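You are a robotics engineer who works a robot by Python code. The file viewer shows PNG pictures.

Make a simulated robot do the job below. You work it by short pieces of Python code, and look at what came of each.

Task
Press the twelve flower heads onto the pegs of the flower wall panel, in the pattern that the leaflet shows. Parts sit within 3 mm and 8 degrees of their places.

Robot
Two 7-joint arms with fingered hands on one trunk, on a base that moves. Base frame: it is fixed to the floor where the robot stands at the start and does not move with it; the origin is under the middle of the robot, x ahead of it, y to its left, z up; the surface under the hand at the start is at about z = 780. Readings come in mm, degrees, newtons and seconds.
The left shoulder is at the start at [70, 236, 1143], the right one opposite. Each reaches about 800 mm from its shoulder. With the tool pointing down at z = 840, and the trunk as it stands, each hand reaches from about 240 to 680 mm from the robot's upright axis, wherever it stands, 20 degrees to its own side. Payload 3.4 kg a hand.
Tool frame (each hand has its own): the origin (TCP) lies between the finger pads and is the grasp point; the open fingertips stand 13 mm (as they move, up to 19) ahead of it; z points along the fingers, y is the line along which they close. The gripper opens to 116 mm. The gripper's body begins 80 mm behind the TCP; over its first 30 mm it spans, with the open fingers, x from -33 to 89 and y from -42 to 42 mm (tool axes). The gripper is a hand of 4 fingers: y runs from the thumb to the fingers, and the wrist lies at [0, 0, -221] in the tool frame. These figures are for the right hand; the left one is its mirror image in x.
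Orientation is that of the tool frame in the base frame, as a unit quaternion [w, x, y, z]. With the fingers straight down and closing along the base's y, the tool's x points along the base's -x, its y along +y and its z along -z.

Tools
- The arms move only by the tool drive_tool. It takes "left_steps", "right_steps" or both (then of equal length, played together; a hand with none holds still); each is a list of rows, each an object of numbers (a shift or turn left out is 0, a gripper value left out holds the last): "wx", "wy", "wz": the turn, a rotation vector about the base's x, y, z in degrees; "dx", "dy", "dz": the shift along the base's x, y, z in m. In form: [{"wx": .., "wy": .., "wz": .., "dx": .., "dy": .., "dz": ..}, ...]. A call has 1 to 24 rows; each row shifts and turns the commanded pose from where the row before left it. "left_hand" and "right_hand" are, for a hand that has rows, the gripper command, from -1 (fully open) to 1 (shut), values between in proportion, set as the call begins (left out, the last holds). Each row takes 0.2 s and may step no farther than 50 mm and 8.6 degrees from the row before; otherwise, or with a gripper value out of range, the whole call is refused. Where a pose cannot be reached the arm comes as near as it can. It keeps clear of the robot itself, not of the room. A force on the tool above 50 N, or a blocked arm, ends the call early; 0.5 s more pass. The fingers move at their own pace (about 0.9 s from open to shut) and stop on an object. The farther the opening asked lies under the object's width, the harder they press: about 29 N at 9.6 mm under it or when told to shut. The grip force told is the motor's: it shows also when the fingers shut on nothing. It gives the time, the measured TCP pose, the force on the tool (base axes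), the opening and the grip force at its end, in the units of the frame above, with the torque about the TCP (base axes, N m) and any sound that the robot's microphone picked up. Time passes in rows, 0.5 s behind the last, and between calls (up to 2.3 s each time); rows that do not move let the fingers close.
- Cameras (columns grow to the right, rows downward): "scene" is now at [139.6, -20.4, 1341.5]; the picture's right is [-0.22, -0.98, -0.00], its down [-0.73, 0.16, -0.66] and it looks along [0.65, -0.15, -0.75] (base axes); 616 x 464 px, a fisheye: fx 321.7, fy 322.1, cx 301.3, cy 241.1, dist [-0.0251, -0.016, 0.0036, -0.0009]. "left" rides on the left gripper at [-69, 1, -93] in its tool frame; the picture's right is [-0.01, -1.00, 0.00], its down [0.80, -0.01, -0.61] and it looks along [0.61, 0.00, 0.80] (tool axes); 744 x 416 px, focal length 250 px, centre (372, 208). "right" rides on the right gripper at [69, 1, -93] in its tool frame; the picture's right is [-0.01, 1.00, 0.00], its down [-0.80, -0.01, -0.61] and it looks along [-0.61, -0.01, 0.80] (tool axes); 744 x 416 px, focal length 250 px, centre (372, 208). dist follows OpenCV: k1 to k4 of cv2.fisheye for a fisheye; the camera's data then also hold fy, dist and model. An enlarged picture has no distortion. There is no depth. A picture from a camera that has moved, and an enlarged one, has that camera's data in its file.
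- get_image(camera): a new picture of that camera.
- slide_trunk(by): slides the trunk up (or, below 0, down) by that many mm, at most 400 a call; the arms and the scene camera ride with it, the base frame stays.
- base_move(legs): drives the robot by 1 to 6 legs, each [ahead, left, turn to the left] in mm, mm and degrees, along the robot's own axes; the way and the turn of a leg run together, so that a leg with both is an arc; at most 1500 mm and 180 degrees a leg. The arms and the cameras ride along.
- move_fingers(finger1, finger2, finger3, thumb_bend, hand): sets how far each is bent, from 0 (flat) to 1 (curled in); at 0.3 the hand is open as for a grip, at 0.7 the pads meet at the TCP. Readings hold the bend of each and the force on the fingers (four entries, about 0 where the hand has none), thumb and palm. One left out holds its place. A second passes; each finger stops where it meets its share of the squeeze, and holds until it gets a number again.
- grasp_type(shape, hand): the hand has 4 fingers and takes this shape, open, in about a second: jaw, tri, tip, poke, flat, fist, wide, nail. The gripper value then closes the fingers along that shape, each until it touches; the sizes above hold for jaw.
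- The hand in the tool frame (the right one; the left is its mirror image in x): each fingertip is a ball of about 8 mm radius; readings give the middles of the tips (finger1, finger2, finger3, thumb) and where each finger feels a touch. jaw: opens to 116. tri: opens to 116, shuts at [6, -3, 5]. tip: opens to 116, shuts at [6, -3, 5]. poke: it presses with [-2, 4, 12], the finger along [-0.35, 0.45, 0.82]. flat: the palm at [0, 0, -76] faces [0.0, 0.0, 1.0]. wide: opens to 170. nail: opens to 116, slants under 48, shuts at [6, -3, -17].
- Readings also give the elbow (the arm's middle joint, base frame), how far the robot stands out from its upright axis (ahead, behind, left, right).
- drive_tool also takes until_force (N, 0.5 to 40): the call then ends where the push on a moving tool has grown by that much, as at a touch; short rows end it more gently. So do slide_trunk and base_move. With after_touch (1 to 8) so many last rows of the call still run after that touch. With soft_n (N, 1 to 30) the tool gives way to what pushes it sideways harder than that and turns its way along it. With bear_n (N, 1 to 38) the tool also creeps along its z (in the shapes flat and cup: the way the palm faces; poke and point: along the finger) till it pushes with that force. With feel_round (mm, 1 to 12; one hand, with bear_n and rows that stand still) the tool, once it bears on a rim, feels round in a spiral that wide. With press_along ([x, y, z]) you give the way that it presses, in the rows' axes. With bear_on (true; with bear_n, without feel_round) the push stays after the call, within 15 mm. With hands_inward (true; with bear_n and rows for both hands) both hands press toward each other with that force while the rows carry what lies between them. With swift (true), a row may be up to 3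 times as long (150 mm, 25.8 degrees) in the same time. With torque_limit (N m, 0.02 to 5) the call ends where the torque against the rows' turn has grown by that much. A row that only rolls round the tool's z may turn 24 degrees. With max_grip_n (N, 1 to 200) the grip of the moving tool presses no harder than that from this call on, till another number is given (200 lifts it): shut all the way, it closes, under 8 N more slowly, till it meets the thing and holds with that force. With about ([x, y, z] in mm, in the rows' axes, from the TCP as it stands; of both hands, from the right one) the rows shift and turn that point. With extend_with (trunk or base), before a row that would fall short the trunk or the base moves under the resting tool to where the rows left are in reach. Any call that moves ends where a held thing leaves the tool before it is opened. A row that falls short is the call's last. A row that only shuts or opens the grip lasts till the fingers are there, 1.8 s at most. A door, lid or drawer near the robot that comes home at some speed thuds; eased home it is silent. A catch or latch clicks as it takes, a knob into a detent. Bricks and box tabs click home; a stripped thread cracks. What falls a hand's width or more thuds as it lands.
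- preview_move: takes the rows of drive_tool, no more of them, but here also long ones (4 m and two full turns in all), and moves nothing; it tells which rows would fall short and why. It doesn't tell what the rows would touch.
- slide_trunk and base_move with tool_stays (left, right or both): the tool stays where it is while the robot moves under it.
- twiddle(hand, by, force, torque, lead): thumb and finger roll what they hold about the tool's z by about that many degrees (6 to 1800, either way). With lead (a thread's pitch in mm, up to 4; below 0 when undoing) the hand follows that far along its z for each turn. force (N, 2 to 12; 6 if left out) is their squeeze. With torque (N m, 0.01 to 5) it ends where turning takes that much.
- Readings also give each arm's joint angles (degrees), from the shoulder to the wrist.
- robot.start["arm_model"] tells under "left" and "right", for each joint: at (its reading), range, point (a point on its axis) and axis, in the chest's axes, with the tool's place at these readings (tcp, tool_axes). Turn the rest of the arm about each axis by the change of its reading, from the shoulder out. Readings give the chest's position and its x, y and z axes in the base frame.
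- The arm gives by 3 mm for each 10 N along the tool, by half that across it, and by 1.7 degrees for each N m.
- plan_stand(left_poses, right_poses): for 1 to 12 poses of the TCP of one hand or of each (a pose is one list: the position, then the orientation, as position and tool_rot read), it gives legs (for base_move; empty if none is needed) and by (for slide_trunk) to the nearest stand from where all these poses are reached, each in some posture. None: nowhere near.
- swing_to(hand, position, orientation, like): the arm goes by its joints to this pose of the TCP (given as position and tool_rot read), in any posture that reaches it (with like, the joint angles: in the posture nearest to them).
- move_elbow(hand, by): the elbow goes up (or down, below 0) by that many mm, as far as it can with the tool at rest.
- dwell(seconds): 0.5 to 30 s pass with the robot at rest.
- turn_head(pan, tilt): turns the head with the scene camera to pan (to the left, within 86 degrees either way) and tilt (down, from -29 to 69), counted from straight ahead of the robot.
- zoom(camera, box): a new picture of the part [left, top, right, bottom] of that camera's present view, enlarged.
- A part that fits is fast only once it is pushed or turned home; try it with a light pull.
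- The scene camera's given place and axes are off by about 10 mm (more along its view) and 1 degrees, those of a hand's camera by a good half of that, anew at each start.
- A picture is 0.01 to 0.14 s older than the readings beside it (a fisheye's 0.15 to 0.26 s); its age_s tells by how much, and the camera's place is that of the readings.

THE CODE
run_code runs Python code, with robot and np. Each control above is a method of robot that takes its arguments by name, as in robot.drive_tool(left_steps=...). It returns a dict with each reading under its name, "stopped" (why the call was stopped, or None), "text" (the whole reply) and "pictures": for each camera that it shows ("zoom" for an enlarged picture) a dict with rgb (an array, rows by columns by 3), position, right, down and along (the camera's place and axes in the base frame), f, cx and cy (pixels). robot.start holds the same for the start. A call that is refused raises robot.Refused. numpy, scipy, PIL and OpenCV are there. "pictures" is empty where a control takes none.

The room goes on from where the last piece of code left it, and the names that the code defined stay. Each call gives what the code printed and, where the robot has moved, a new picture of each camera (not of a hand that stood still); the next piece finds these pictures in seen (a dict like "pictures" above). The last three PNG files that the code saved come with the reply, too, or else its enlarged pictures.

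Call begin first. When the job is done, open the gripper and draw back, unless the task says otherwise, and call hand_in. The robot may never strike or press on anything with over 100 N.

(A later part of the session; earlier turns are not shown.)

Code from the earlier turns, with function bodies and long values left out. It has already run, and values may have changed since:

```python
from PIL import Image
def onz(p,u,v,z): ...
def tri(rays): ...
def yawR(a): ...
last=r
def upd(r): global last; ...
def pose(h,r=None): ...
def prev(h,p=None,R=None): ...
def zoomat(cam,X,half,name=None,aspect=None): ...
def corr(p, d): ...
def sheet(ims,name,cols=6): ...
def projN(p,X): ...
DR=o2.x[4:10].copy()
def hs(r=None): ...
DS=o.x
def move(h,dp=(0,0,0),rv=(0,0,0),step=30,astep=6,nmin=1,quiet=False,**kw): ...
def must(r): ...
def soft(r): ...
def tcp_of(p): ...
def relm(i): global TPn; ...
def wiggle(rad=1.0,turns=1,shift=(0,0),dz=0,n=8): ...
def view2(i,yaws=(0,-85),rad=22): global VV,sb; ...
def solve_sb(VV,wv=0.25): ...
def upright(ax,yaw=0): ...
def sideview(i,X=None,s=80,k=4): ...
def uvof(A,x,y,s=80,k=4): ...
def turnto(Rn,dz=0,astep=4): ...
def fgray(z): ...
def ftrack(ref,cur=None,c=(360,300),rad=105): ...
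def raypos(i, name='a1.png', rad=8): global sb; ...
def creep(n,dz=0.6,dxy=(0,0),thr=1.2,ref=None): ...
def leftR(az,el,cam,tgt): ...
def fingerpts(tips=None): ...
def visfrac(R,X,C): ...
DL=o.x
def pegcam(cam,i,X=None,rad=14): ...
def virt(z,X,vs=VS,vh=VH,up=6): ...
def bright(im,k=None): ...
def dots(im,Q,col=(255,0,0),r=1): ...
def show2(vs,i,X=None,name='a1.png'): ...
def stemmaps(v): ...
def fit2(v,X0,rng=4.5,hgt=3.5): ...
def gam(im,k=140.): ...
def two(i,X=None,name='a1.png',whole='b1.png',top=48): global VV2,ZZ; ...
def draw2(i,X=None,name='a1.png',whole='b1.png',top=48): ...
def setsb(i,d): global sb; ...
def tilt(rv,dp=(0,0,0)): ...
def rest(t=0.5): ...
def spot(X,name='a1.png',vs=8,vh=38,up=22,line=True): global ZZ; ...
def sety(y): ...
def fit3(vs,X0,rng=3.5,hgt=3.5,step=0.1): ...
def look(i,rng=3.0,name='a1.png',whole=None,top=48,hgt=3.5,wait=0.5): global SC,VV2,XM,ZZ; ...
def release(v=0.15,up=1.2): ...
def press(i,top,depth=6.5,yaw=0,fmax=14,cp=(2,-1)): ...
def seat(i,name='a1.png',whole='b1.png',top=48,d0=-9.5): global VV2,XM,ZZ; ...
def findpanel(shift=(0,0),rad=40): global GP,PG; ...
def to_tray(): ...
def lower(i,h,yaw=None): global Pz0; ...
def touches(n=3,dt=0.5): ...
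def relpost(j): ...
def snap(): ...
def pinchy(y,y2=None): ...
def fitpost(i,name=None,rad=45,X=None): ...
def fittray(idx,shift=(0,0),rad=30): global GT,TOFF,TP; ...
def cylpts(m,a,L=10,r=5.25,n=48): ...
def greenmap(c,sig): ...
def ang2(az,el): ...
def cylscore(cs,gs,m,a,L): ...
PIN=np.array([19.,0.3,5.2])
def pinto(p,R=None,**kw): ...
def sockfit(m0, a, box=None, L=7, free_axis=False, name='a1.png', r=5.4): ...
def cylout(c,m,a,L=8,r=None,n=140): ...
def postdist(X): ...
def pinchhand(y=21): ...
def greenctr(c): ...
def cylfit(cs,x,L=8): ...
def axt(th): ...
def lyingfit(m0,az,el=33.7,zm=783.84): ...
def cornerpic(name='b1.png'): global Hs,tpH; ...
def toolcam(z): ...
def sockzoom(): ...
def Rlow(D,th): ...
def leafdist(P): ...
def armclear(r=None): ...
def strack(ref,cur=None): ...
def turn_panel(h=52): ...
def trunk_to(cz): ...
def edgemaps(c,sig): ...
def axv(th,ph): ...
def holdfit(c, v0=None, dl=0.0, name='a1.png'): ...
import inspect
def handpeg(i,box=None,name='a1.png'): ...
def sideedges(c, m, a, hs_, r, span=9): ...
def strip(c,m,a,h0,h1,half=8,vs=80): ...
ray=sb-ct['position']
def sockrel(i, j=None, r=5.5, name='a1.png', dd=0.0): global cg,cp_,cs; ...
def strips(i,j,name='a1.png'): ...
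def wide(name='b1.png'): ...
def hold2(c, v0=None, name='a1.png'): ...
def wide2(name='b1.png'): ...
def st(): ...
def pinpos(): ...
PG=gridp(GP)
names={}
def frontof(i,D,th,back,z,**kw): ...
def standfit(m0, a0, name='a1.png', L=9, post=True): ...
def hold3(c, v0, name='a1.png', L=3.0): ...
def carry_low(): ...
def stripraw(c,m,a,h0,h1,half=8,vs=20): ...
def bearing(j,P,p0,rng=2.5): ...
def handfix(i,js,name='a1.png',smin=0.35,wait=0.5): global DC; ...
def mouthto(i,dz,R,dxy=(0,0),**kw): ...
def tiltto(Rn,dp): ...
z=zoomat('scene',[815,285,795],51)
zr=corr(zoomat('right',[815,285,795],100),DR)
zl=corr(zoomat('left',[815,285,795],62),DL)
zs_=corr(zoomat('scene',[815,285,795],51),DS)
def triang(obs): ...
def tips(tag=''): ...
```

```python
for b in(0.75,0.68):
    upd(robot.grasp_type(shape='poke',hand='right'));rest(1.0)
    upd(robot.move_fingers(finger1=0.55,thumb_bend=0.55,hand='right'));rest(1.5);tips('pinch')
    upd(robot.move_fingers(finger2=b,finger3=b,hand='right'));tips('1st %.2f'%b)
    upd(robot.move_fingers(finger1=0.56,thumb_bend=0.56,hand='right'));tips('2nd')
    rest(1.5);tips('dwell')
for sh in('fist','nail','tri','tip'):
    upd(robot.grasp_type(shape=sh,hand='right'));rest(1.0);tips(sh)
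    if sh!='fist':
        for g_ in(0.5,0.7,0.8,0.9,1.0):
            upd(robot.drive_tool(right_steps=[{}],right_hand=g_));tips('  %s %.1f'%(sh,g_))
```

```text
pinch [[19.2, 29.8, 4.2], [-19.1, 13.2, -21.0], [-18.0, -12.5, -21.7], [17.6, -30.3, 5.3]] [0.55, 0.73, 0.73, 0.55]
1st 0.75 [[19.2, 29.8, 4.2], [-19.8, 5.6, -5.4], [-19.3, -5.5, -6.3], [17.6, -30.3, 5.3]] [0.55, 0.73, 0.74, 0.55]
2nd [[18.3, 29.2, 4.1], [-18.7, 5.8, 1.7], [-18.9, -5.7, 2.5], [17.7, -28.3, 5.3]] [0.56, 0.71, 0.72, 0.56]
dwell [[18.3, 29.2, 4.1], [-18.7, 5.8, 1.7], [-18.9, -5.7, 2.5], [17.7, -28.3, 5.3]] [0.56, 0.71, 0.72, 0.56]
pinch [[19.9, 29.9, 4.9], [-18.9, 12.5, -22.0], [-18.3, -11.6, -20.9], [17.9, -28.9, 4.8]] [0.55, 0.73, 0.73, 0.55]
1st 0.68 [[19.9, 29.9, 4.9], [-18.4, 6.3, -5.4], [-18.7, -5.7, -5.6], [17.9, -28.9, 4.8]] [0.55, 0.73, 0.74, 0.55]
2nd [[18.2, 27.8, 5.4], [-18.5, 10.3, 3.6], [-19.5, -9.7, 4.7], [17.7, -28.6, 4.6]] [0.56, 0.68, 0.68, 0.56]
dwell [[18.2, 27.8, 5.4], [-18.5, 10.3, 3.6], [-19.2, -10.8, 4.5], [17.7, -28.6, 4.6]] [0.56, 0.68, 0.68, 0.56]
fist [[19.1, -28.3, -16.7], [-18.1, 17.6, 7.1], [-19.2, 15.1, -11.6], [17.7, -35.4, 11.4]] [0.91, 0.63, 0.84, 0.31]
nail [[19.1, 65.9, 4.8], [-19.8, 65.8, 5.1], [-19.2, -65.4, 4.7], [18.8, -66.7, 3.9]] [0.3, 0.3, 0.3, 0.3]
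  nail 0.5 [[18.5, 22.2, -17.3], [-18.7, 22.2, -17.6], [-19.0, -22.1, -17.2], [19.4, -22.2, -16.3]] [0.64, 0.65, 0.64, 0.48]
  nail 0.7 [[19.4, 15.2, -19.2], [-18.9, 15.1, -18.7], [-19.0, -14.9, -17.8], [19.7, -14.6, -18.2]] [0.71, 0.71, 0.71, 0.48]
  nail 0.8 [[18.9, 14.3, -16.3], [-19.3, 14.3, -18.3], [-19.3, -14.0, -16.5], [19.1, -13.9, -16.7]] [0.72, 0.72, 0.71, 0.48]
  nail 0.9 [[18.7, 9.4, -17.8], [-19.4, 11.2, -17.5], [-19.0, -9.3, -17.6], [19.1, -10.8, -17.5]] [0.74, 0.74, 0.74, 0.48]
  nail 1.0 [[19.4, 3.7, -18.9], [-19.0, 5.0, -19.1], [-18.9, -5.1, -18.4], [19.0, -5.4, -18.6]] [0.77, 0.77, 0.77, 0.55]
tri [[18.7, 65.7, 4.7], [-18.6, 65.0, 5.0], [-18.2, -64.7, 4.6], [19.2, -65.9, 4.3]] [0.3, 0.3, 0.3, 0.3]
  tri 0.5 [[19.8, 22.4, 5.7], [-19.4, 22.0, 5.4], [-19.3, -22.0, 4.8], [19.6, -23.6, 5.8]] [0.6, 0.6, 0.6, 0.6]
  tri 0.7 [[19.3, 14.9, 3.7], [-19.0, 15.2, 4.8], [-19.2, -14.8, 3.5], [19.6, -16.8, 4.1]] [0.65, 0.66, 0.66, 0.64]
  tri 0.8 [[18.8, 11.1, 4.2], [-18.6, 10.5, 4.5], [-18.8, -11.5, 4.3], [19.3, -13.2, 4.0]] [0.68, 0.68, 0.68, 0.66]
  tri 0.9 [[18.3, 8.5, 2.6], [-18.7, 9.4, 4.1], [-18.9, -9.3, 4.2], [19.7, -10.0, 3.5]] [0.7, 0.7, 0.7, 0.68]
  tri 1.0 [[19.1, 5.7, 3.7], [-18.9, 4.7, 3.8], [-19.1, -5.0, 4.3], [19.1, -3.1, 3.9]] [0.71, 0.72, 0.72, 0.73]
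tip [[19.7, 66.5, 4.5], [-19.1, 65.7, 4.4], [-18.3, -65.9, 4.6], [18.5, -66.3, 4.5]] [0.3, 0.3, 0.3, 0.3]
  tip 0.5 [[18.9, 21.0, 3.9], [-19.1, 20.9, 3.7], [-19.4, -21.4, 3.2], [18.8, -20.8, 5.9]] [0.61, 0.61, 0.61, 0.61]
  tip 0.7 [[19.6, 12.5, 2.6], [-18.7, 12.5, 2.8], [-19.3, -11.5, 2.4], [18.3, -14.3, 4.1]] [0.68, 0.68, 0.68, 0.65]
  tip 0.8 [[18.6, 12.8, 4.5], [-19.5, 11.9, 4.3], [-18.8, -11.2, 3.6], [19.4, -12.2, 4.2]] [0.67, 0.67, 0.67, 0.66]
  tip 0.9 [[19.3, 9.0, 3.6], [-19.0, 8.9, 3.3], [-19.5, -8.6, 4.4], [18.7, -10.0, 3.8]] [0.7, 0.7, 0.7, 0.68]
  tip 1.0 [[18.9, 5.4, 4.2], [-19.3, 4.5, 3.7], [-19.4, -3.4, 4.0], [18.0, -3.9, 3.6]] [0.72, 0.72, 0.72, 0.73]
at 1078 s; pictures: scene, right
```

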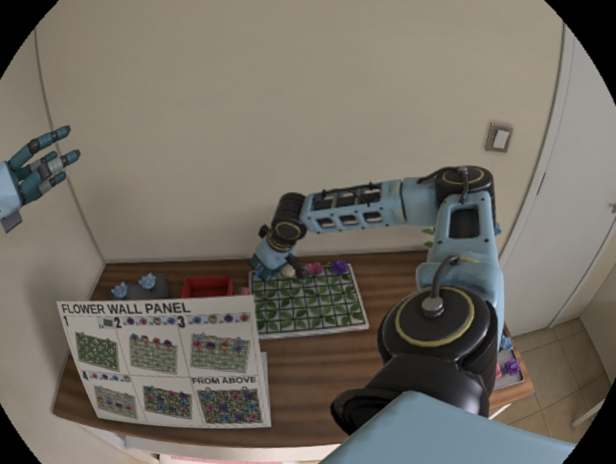

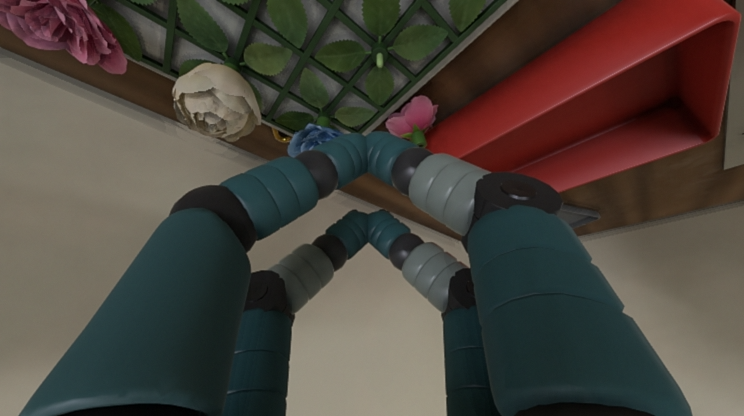

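```python
pinchhand(20);rest(1);tips()
zr=corr(zoomat('right',[802,292,812],62),DR);zl=corr(zoomat('left',[802,292,812],62),DL)
XF=cylfit([zr,zl],np.array([801.8,293.7,816.7,-110,-68]));print(ang2(XF[3],XF[4]))
RV=yawR(-90);print(RV.as_matrix().round(2));print(prev('right',XF[:3]+[0,0,60]-RV.apply(PIN),RV))
```

```text
w 54.5 g 0.0 ff [0.0, 0.1, 0.1, 0.0, 0.0, 0.0] tips [[19.1, 24.5, -4.8], [-19.0, 12.5, -21.2], [-19.1, -11.9, -19.7], [18.2, -45.6, 5.5]] touch None
w 74.9 g 0.0 ff [0.1, 0.1, 0.0, 0.0, 0.0, 0.0] tips [[19.0, 44.2, 5.8], [-19.0, 12.5, -21.2], [-19.1, -11.9, -19.7], [18.2, -45.6, 5.5]] touch None
w 28.7 g 0.0 ff [0.0, 0.0, 0.1, 0.0, 0.0, 0.0] tips [[18.4, 22.5, 4.0], [-19.0, 12.5, -21.2], [-19.1, -11.9, -19.7], [17.8, -22.0, 5.0]] touch None
w 28.1 g 0.0 ff [0.0, 0.0, 0.0, 0.0, 0.0, 0.0] tips [[19.5, 21.1, 5.4], [-19.0, 12.5, -21.2], [-19.1, -11.9, -19.7], [17.8, -22.0, 5.0]] touch None
w 28.1 g 0.0 ff [0.0, 0.1, 0.0, 0.0, 0.1, 0.0] tips [[19.5, 21.1, 5.4], [-19.0, 12.5, -21.2], [-19.1, -11.9, -19.7], [17.8, -22.0, 5.0]] touch None
w 28.1 g 0.0 ff [0.1, 0.0, 0.0, 0.0, 0.0, 0.0] tips [[19.5, 21.1, 5.4], [-19.0, 12.5, -21.2], [-19.1, -11.9, -19.7], [17.8, -22.0, 5.0]] touch None
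 [[19.5, 21.1, 5.4], [-19.0, 12.5, -21.2], [-19.1, -11.9, -19.7], [17.8, -22.0, 5.0]] [0.61, 0.73, 0.73, 0.61]
[801.83 294.16 813.15 -84.42 -74.3 ] [-0.    0.71]
[ 0.03 -0.27 -0.96]
[[-0.  1.  0.]
 [ 1.  0.  0.]
 [ 0.  0. -1.]]
every row is in reach
right fingertips at the last pose, as now bent (base frame): [[823.0, 293.0, 873.0], [814.0, 256.0, 899.0], [790.0, 256.0, 898.0], [780.0, 292.0, 873.0]]
at 1088 s; pictures: scene, right, a1.png
```

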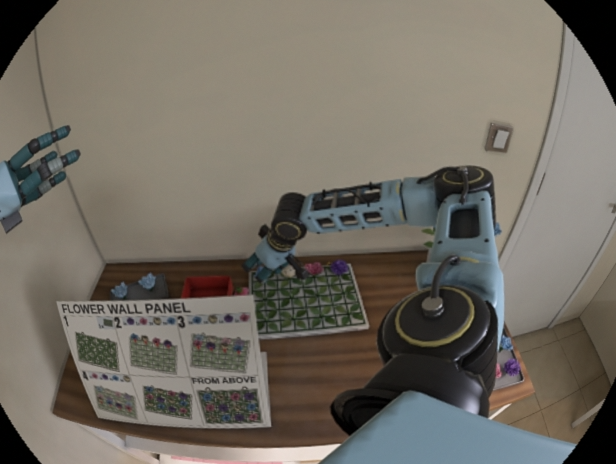

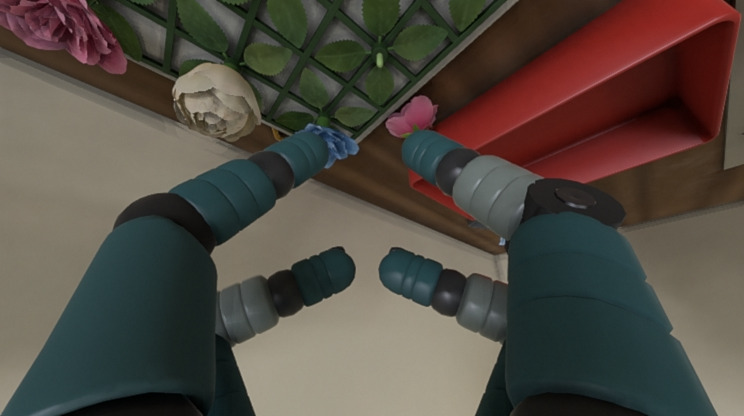

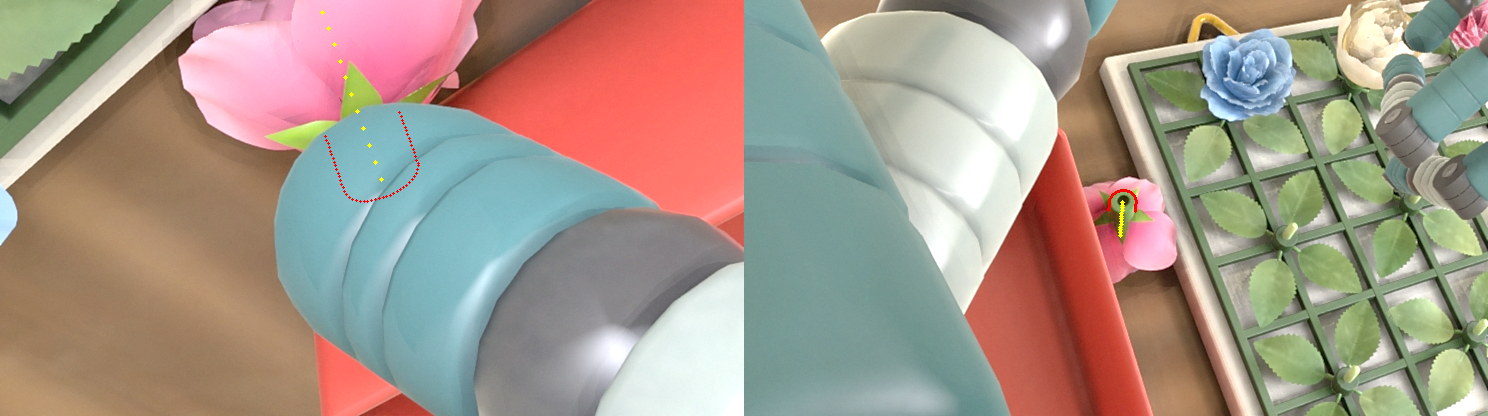

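```python
MF=np.array([801.8,293.7,816.7])
must(pinto([780,230,905],yawR(-30),step=15,astep=6,quiet=True));armclear()
must(pinto(MF+[0,0,70],RV,step=15,astep=6,quiet=True));armclear()
must(pinto(MF+[0,0,25],RV,step=8,quiet=True,until_force=3));armclear();rest()
zr=corr(zoomat('right',MF,62),DR);zl=corr(zoomat('left',MF,62),DL);zs_=corr(zoomat('scene',MF,51),DS)
ims=[]
for c in(zr,zl):
    im=gam(c['rgb'],150.);dots(im,projN(c,MF[None]),r=3);ims.append(im)
sheet(ims,'a1.png',2);im=gam(zs_['rgb'],150.);dots(im,projN(zs_,MF[None]),r=2);Image.fromarray(im).save('b1.png')
```

```text
elbow [ 591.7   -1.6 1195.1] wrist [ 796.  221. 1131.] forearm-leaflet 196 joints [70.7, 68.4, -81.6, 69.8, 86.5, -78.4, -7.6]
   elbow [ 594.3   57.  1181.6] wrist [ 801.  275. 1111.] forearm-leaflet 165 joints [72.7, 56.7, -84.0, 58.0, 86.2, -77.5, 52.8]
   elbow [ 588.5   67.7 1162.6] wrist [ 800.  273. 1068.] forearm-leaflet 141 joints [67.8, 53.2, -83.7, 52.4, 86.3, -72.5, 50.5]
at 1097 s; pictures: scene, right, a1.png, b1.png
```

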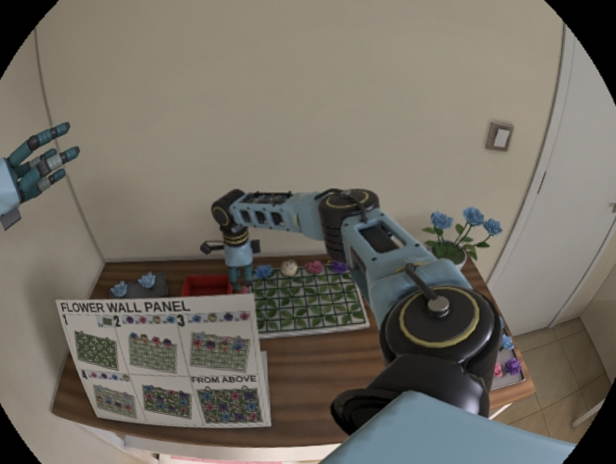

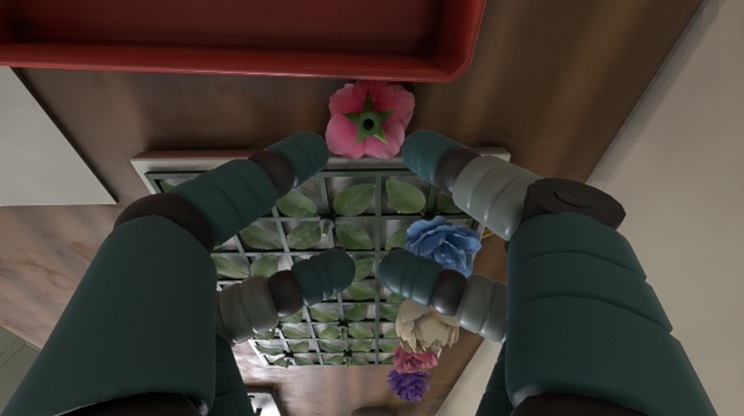

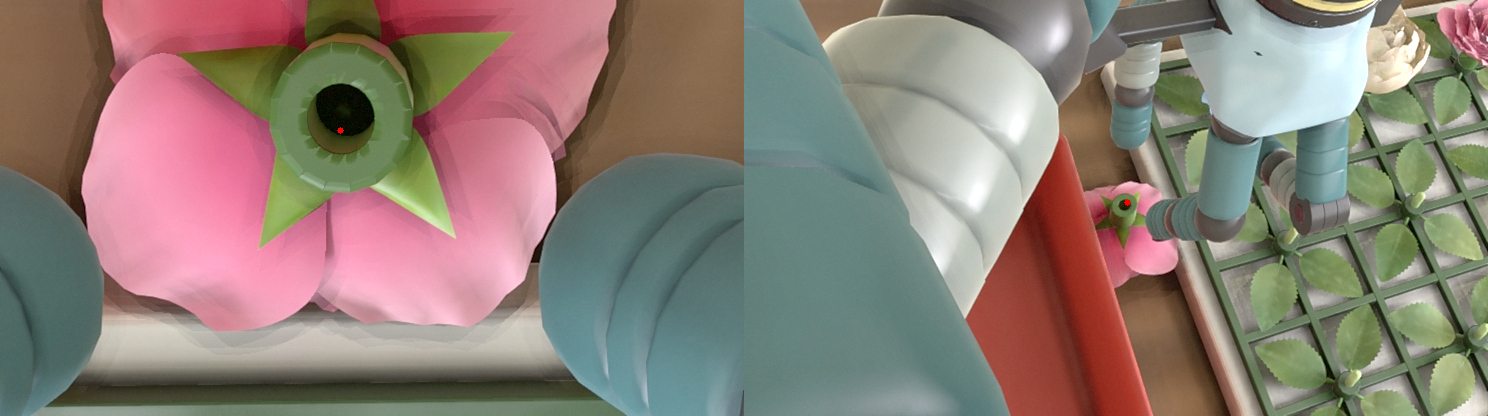

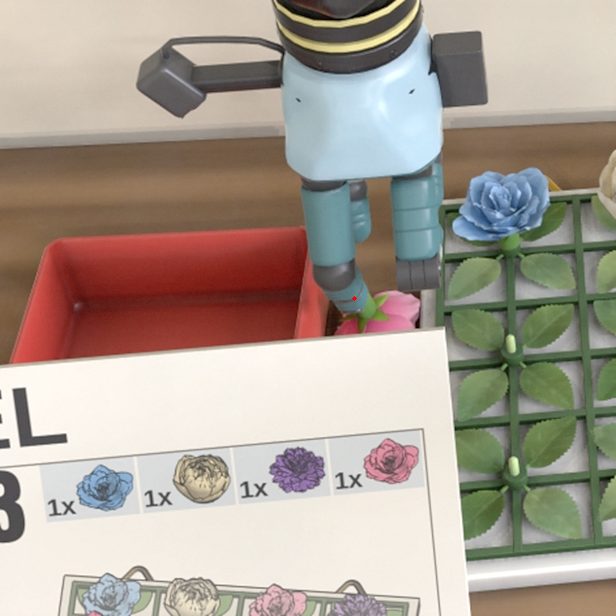

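```python
o_,d_=ray(zr,341,118);dep=117.;M2=o_+d_*dep/(d_@zr['along']);print(M2,(MF-o_)@zr['along'])
p0=robot.get_image(camera='right')['pictures']['right'];t,R=tcp_of(p0);AF=ang2(-88,-69)
MF=(M2*2+o_+d_*((MF-o_)@d_))/3;tgt=MF+5*AF;cur=t+R.apply([18.7,0,4.8]);print(tgt,cur)
must(move('right',(tgt-cur)*[1,1,0]+[0,0,-14],step=4,quiet=True,until_force=2.5));pinchy(16.5)
rest();p0=robot.get_image(camera='right')['pictures']['right'];t,R=tcp_of(p0);cur=t+R.apply([18.7,0,4.8])
r=move('right',tgt-cur,step=2,quiet=True,until_force=2);rest();hs()
Zc=toolcam(robot.zoom(camera='right',box=[304,120,428,189.3])['pictures']['zoom']);im=gam(Zc['rgb'],150.)
p,R=pose('right');at=R.inv().apply(AF);dots(im,projN(Zc,np.array([18.7,0,4.8])+np.arange(-5,8,1.)[:,None]*at),r=2);Image.fromarray(im).save('a1.png')
z=zoomat('scene',MF,51);Image.fromarray(gam(z['rgb'],150.)).save('b1.png')
```

```text
[801.81 293.16 812.41] 113.26626497287378
[801.89 291.82 809.08] [800.35 292.38 841.01]
w 18.4 g 0.0 ff [0.0, 0.1, 0.0, 0.0, 0.0, 0.1] tips [[19.2, 17.1, 4.8], [-19.0, 12.5, -21.2], [-19.1, -11.9, -19.7], [18.0, -17.0, 4.7]] touch None
w 18.4 g 0.3 ff [0.0, 0.0, 0.0, 0.0, 0.0, 0.0] tips [[19.2, 17.1, 4.8], [-19.0, 12.5, -21.2], [-19.1, -11.9, -19.7], [18.0, -17.0, 4.7]] touch None
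at 1103 s; pictures: scene, right, a1.png, b1.png
```

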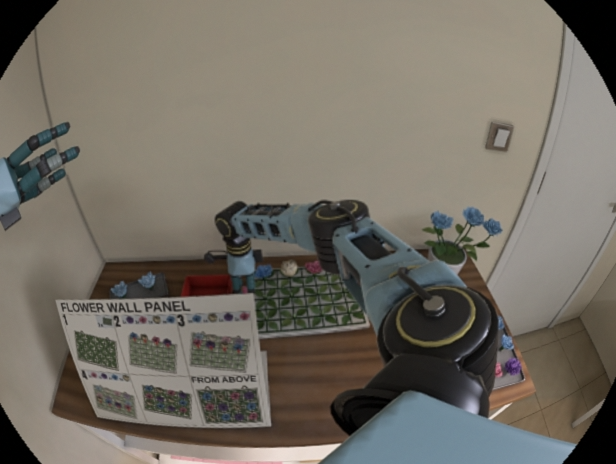

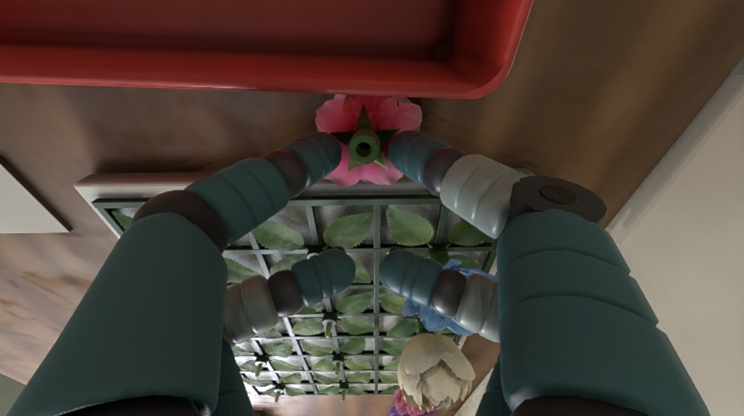

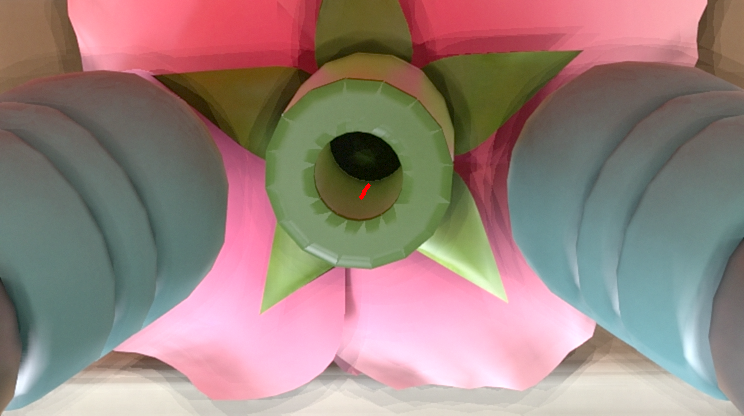

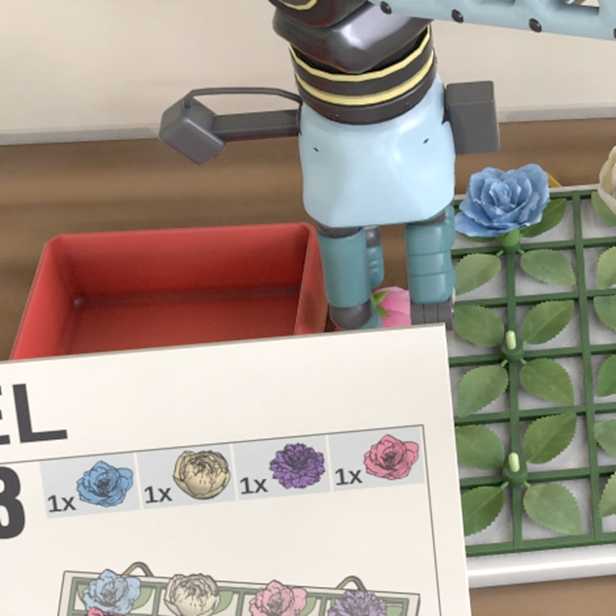

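```python
def sz2(name=None):
    Zc=toolcam(robot.zoom(camera='right',box=[304,120,428,189.3])['pictures']['zoom']);im=gam(Zc['rgb'],150.);dots(im,projN(Zc,np.array([[18.7,y,4.8] for y in(-8,0,8)])),r=2)
    if name:Image.fromarray(im).save(name)
    return im
must(move('right',(-0.45,1.8,0),quiet=True));upd(robot.drive_tool(right_steps=[{}],max_grip_n=5));ims=[sz2()]
print((np.array([18.7,0,4.8])-Zc['position'])@Zc['along'])
for y in(13.5,12,10.2):
    pinchy(y);ims.append(sz2())
sheet(ims,'a1.png',2)
```

```text
94.76379308009612
w 13.0 g 0.0 ff [0.0, 0.1, 0.0, 0.1, 0.0, 0.1] tips [[19.2, 13.7, 4.9], [-19.0, 12.5, -21.2], [-19.1, -11.9, -19.7], [17.4, -13.9, 5.0]] touch None
w 10.8 g 0.2 ff [0.2, 0.0, 0.1, 0.0, 0.2, 0.0] tips [[18.7, 12.6, 4.6], [-19.0, 12.5, -21.2], [-19.1, -11.9, -19.7], [17.9, -13.2, 4.6]] touch None
w 7.8 g 1.8 ff [2.3, 0.1, 0.1, 0.0, 2.5, 0.0] tips [[18.7, 12.6, 4.6], [-19.0, 12.5, -21.2], [-19.1, -11.9, -19.7], [18.8, -9.8, 4.0]] touch [[19.3, 6.8, 5.2], None, None, [19.2, -4.1, 5.2]]
at 1107 s; pictures: scene, right, a1.png
```

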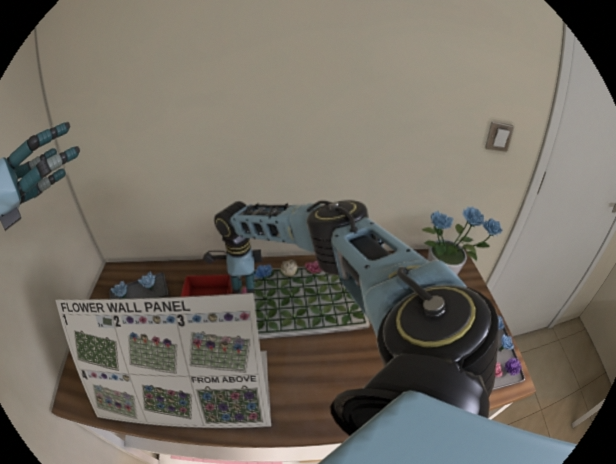

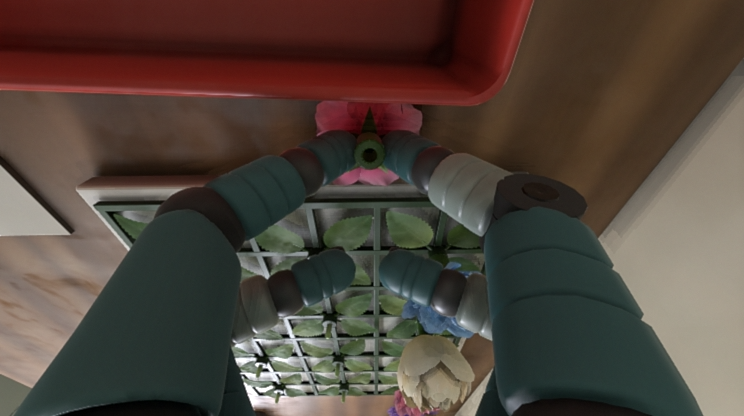

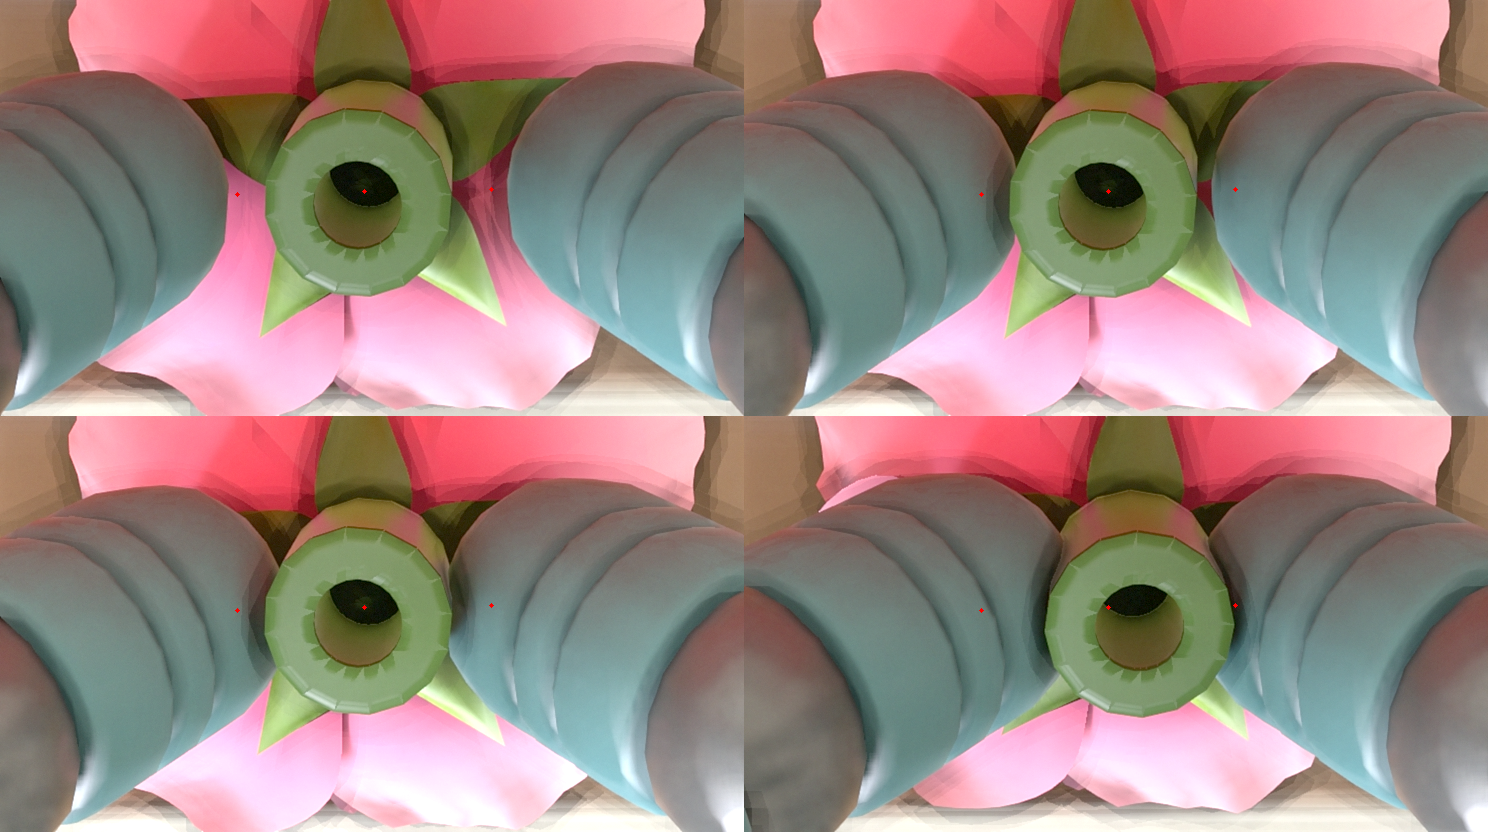

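```python
ims=[]
for g_ in(1.5,9,3):
    upd(robot.drive_tool(right_steps=[{}]*2,max_grip_n=g_));print(g_,end=' ');hs();rest(1);hs();ims.append(sz2())
sheet(ims,'a1.png',2)
```

```text
1.5 w 9.3 g 0.2 ff [0.8, 0.1, 0.0, 0.1, 0.7, 0.0] tips [[19.1, 12.8, 5.7], [-19.0, 12.5, -21.2], [-19.1, -11.9, -19.7], [19.2, -10.7, 5.3]] touch [[18.4, 6.4, 5.8], None, None, [19.0, -4.4, 4.5]]
w 10.1 g 0.7 ff [0.4, 0.1, 0.1, 0.0, 0.4, 0.0] tips [[19.1, 12.8, 5.7], [-19.0, 12.5, -21.2], [-19.1, -11.9, -19.7], [18.7, -13.1, 4.8]] touch [[18.4, 4.4, 5.4], None, None, None]
9 w 10.1 g 0.5 ff [0.4, 0.0, 0.0, 0.1, 0.3, 0.0] tips [[19.1, 12.8, 5.7], [-19.0, 12.5, -21.2], [-19.1, -11.9, -19.7], [18.7, -13.1, 4.8]] touch [[18.0, 4.7, 4.7], None, None, None]
w 10.1 g 0.6 ff [0.4, 0.1, 0.0, 0.0, 0.3, 0.0] tips [[19.1, 12.8, 5.7], [-19.0, 12.5, -21.2], [-19.1, -11.9, -19.7], [18.7, -13.1, 4.8]] touch [[18.0, 4.6, 5.1], None, None, None]
3 w 10.1 g 0.1 ff [0.4, 0.1, 0.1, 0.1, 0.4, 0.0] tips [[19.1, 12.8, 5.7], [-19.0, 12.5, -21.2], [-19.1, -11.9, -19.7], [18.7, -13.1, 4.8]] touch [[18.3, 5.5, 4.8], None, None, None]
w 10.1 g 0.4 ff [0.4, 0.1, 0.0, 0.1, 0.3, 0.0] tips [[19.1, 12.8, 5.7], [-19.0, 12.5, -21.2], [-19.1, -11.9, -19.7], [18.7, -13.1, 4.8]] touch [[18.2, 5.0, 4.9], None, None, None]
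at 1112 s; pictures: scene, a1.png
```

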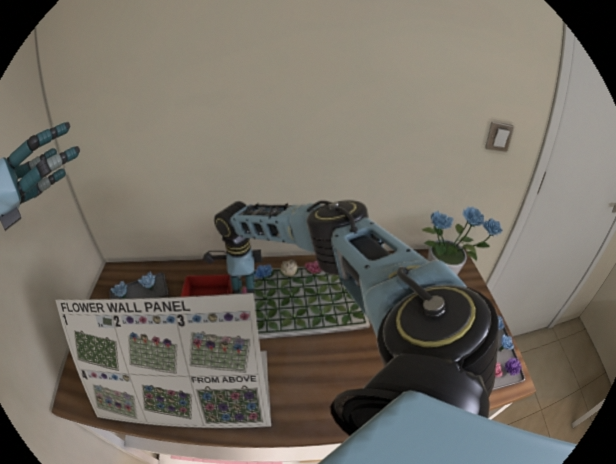

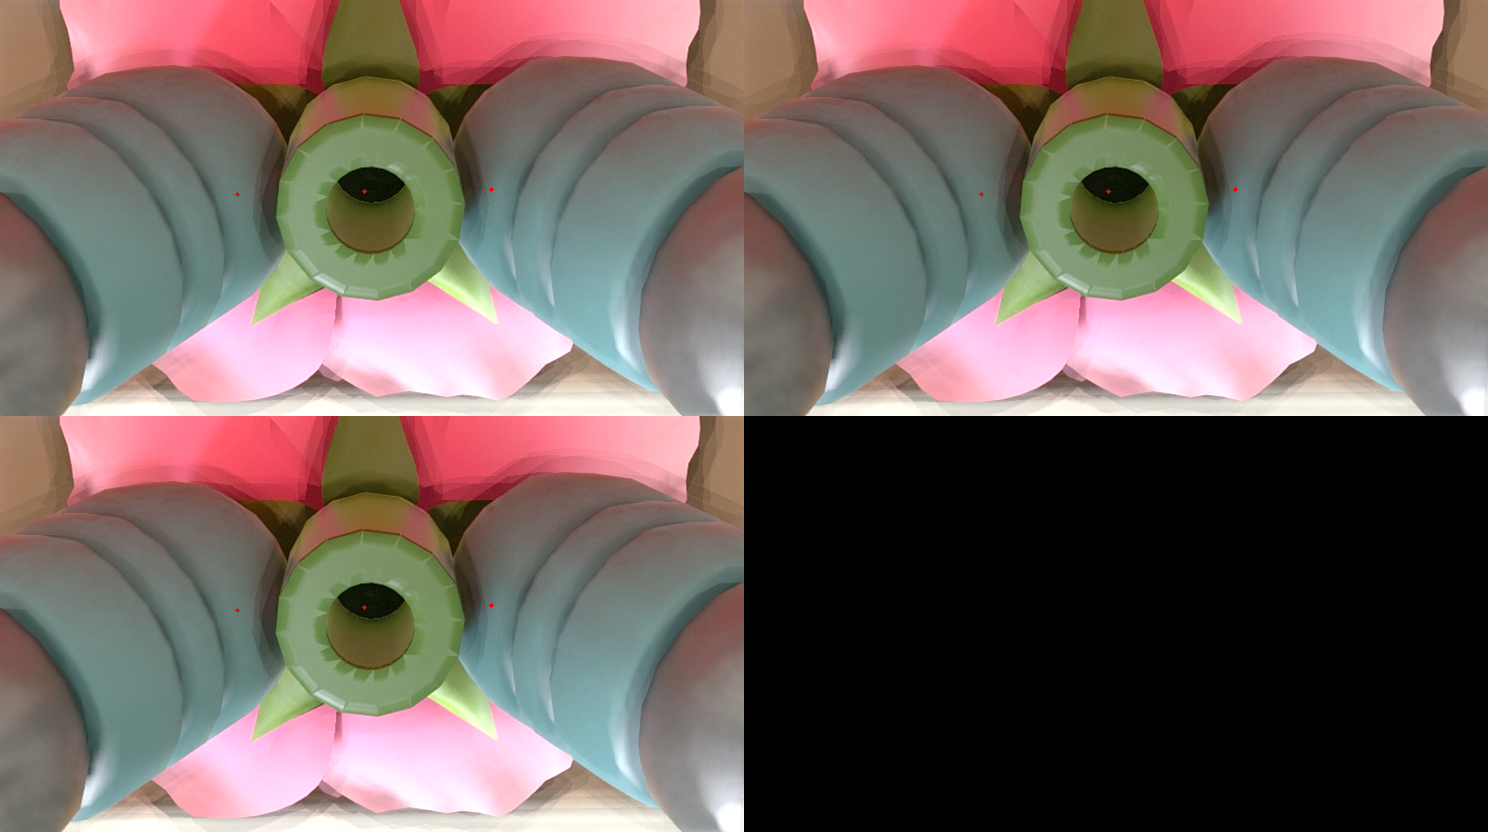

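```python
ims=[]
soft(move('right',(0,-1,8),step=2,quiet=True));hs();ims.append(sz2())
soft(move('right',(0,-2,22),step=4,quiet=True));hs();ims.append(sz2());sheet(ims,'a1.png',2)
rest();z=zoomat('scene',pinpos(),51);Image.fromarray(gam(z['rgb'],150.)).save('b1.png')
```

```text
w 10.6 g 0.6 ff [0.0, 0.0, 0.0, 0.0, 0.1, 0.0] tips [[19.1, 12.8, 5.7], [-19.0, 12.5, -21.2], [-19.1, -11.9, -19.7], [19.6, -12.8, 5.3]] touch None
w 10.9 g 0.3 ff [0.1, 0.0, 0.1, 0.0, 0.2, 0.1] tips [[18.4, 12.0, 5.6], [-19.0, 12.5, -21.2], [-19.1, -11.9, -19.7], [19.0, -14.3, 4.6]] touch None
at 1115 s; pictures: scene, right, a1.png, b1.png
```

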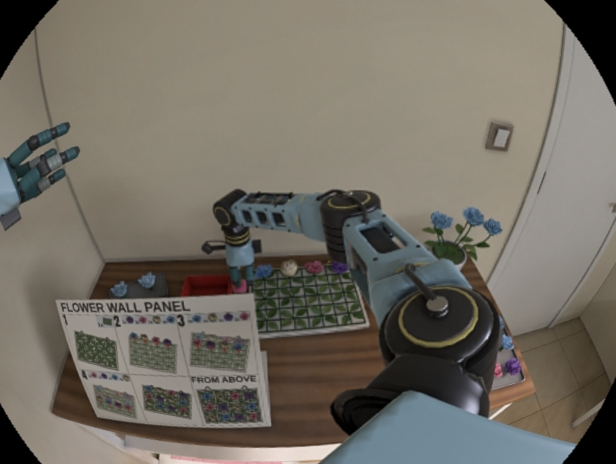

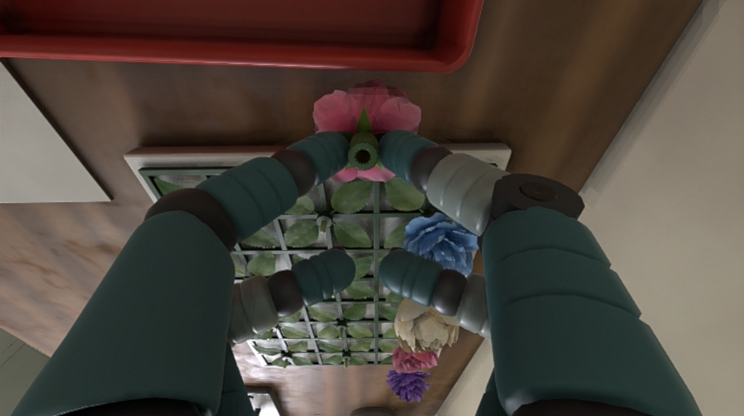

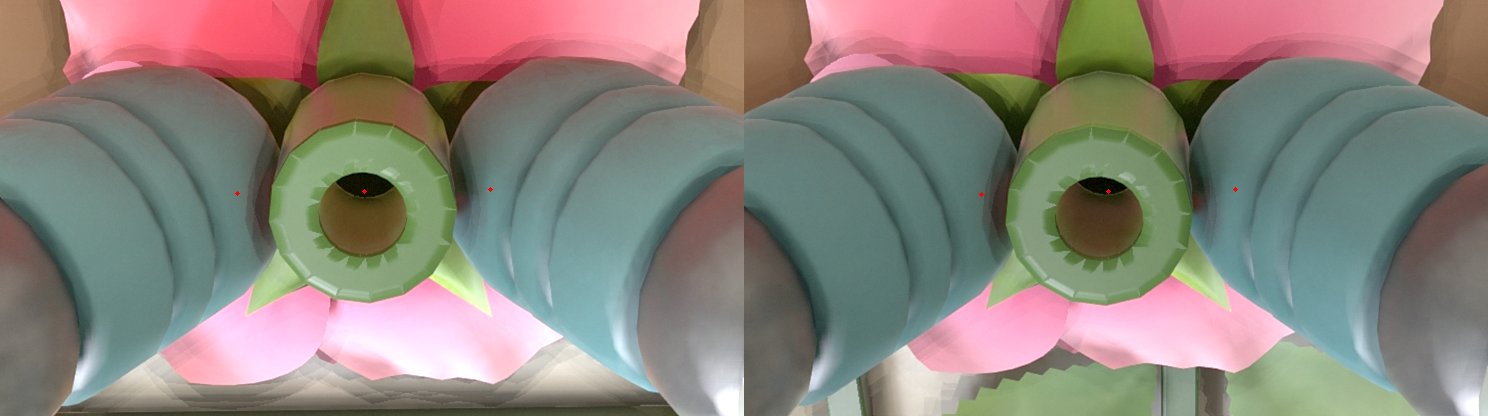

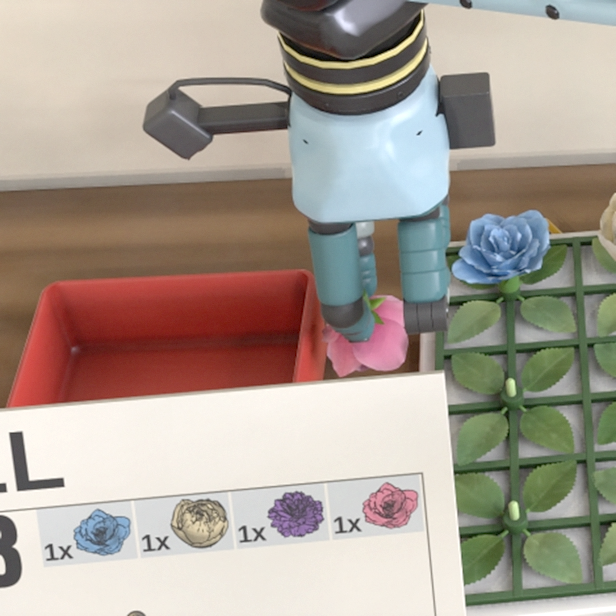

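```python
upd(robot.drive_tool(right_steps=[{}],max_grip_n=3));pinchy(10.2);rest();hs();ims=[sz2()]
assert last['right_finger forces'][0]>0.6
soft(move('right',(0,-5,50),step=8,quiet=True));hs();ims.append(sz2())
soft(pinto([760,150,895],yawR(-50),step=15,astep=5,quiet=True));hs();armclear();ims.append(sz2())
soft(pinto([600,20,880],yawR(0),step=15,astep=5,quiet=True));hs();armclear();ims.append(sz2());sheet(ims,'a1.png',2)
```

```text
w 8.6 g 1.2 ff [1.6, 0.0, 0.0, 0.0, 1.6, 0.0] tips [[18.5, 13.0, 4.3], [-19.0, 12.5, -21.2], [-19.1, -11.9, -19.7], [19.1, -10.9, 5.4]] touch [[18.4, 6.2, 5.3], None, None, [18.6, -5.4, 4.8]]
w 8.5 g 1.7 ff [1.8, 0.0, 0.0, 0.0, 1.7, 0.1] tips [[18.5, 13.0, 4.3], [-19.0, 12.5, -21.2], [-19.1, -11.9, -19.7], [19.1, -10.9, 5.4]] touch [[17.6, 5.9, 5.2], None, None, [18.9, -4.1, 5.1]]
w 8.5 g 1.8 ff [1.7, 0.0, 0.0, 0.1, 1.7, 0.0] tips [[18.5, 13.0, 4.3], [-19.0, 12.5, -21.2], [-19.1, -11.9, -19.7], [19.1, -10.9, 5.4]] touch [[17.1, 6.0, 4.9], None, None, [18.4, -4.2, 4.6]]
w 8.5 g 1.6 ff [1.6, 0.0, 0.0, 0.0, 1.6, 0.1] tips [[18.5, 13.0, 4.3], [-19.0, 12.5, -21.2], [-19.1, -11.9, -19.7], [18.4, -12.0, 4.3]] touch [[17.5, 5.8, 5.0], None, None, [19.8, -4.6, 5.1]]
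   elbow [ 567.1  -72.3 1215.4] wrist [ 771.  137. 1120.] forearm-leaflet 214 joints [63.6, 85.0, -81.1, 85.2, 89.0, -72.3, 11.2]
w 8.5 g 2.4 ff [1.6, 0.0, 0.0, 0.1, 1.5, 0.0] tips [[18.5, 13.0, 4.3], [-19.0, 12.5, -21.2], [-19.1, -11.9, -19.7], [18.4, -12.0, 4.3]] touch [[18.0, 6.4, 5.0], None, None, [18.7, -4.4, 4.4]]
   elbow [ 457.4 -172.7 1282.4] wrist [ 618.   19. 1107.] forearm-leaflet 215 joints [59.6, 120.2, -95.2, 125.2, 83.7, -55.3, -32.4]
at 1125 s; pictures: scene, right, a1.png
```

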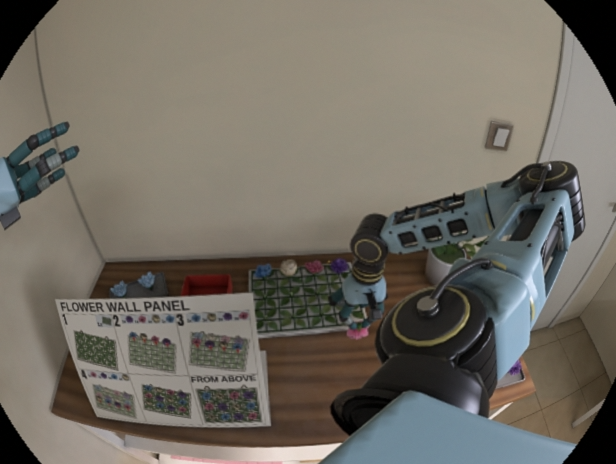

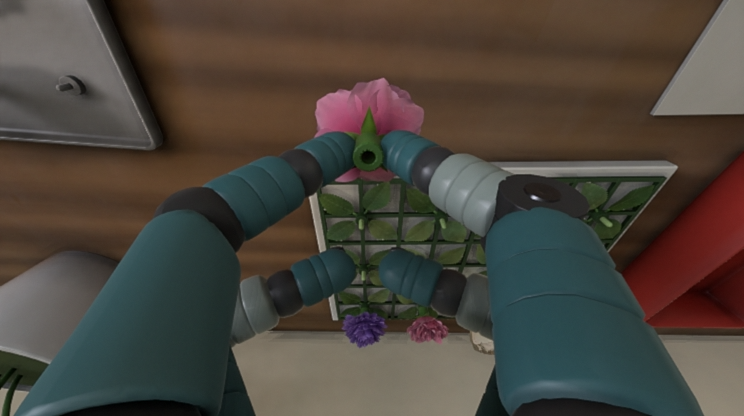

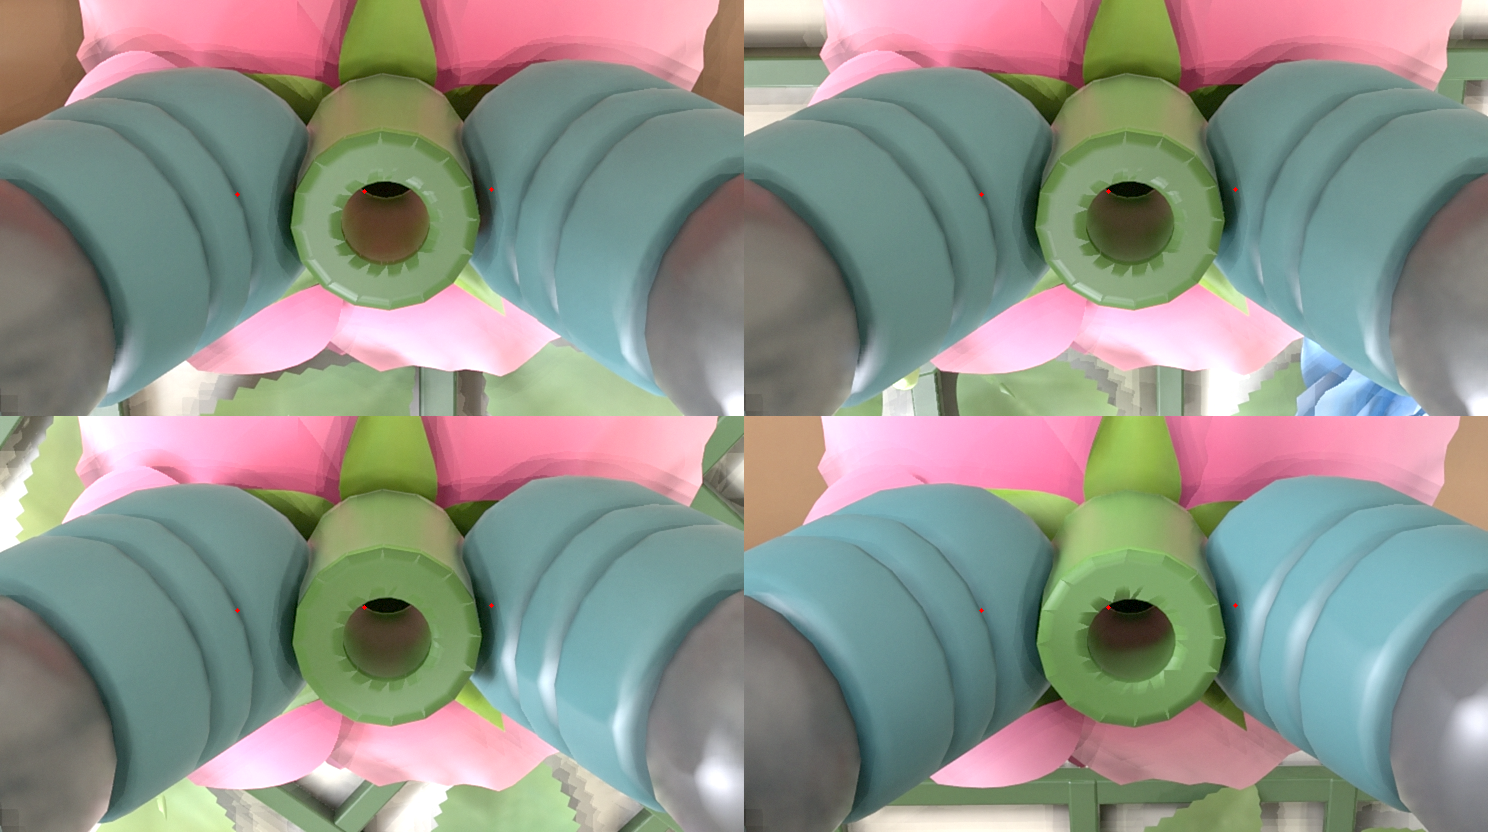

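```python
PT=np.array([590,10,0.]);ims=[]
soft(pinto(PT+[0,0,825],Rlow(0,-18),step=10,astep=4,quiet=True));armclear()
for z_ in(817,814,812,810.5):
    soft(pinto(PT+[0,0,z_],step=2,quiet=True));print(pinpos().round(1),last['right_finger forces']);ims.append(sz2())
    if max(last['right_finger forces'])>2.3:break
sheet(ims,'a1.png',2);rest();z=zoomat('scene',pinpos(),51);Image.fromarray(gam(z['rgb'],150.)).save('b1.png')
```

```text
elbow [ 510.  -142.1 1245.3] wrist [ 679.   10. 1036.] forearm-leaflet 227 joints [58.1, 104.7, -101.5, 103.6, 103.5, -59.3, -49.4]
[589.2  10.3 816.3] [1.6, 0.1, 0.0, 0.0, 1.5, 0.0]
[590.8   9.  813.5] [1.7, 0.0, 0.0, 0.0, 1.6, 0.1]
[589.8  10.2 812.3] [1.6, 0.0, 0.0, 0.0, 1.6, 0.0]
[588.3  10.8 810.9] [1.7, 0.0, 0.1, 0.1, 1.7, 0.0]
at 1131 s; pictures: scene, right, a1.png, b1.png
```

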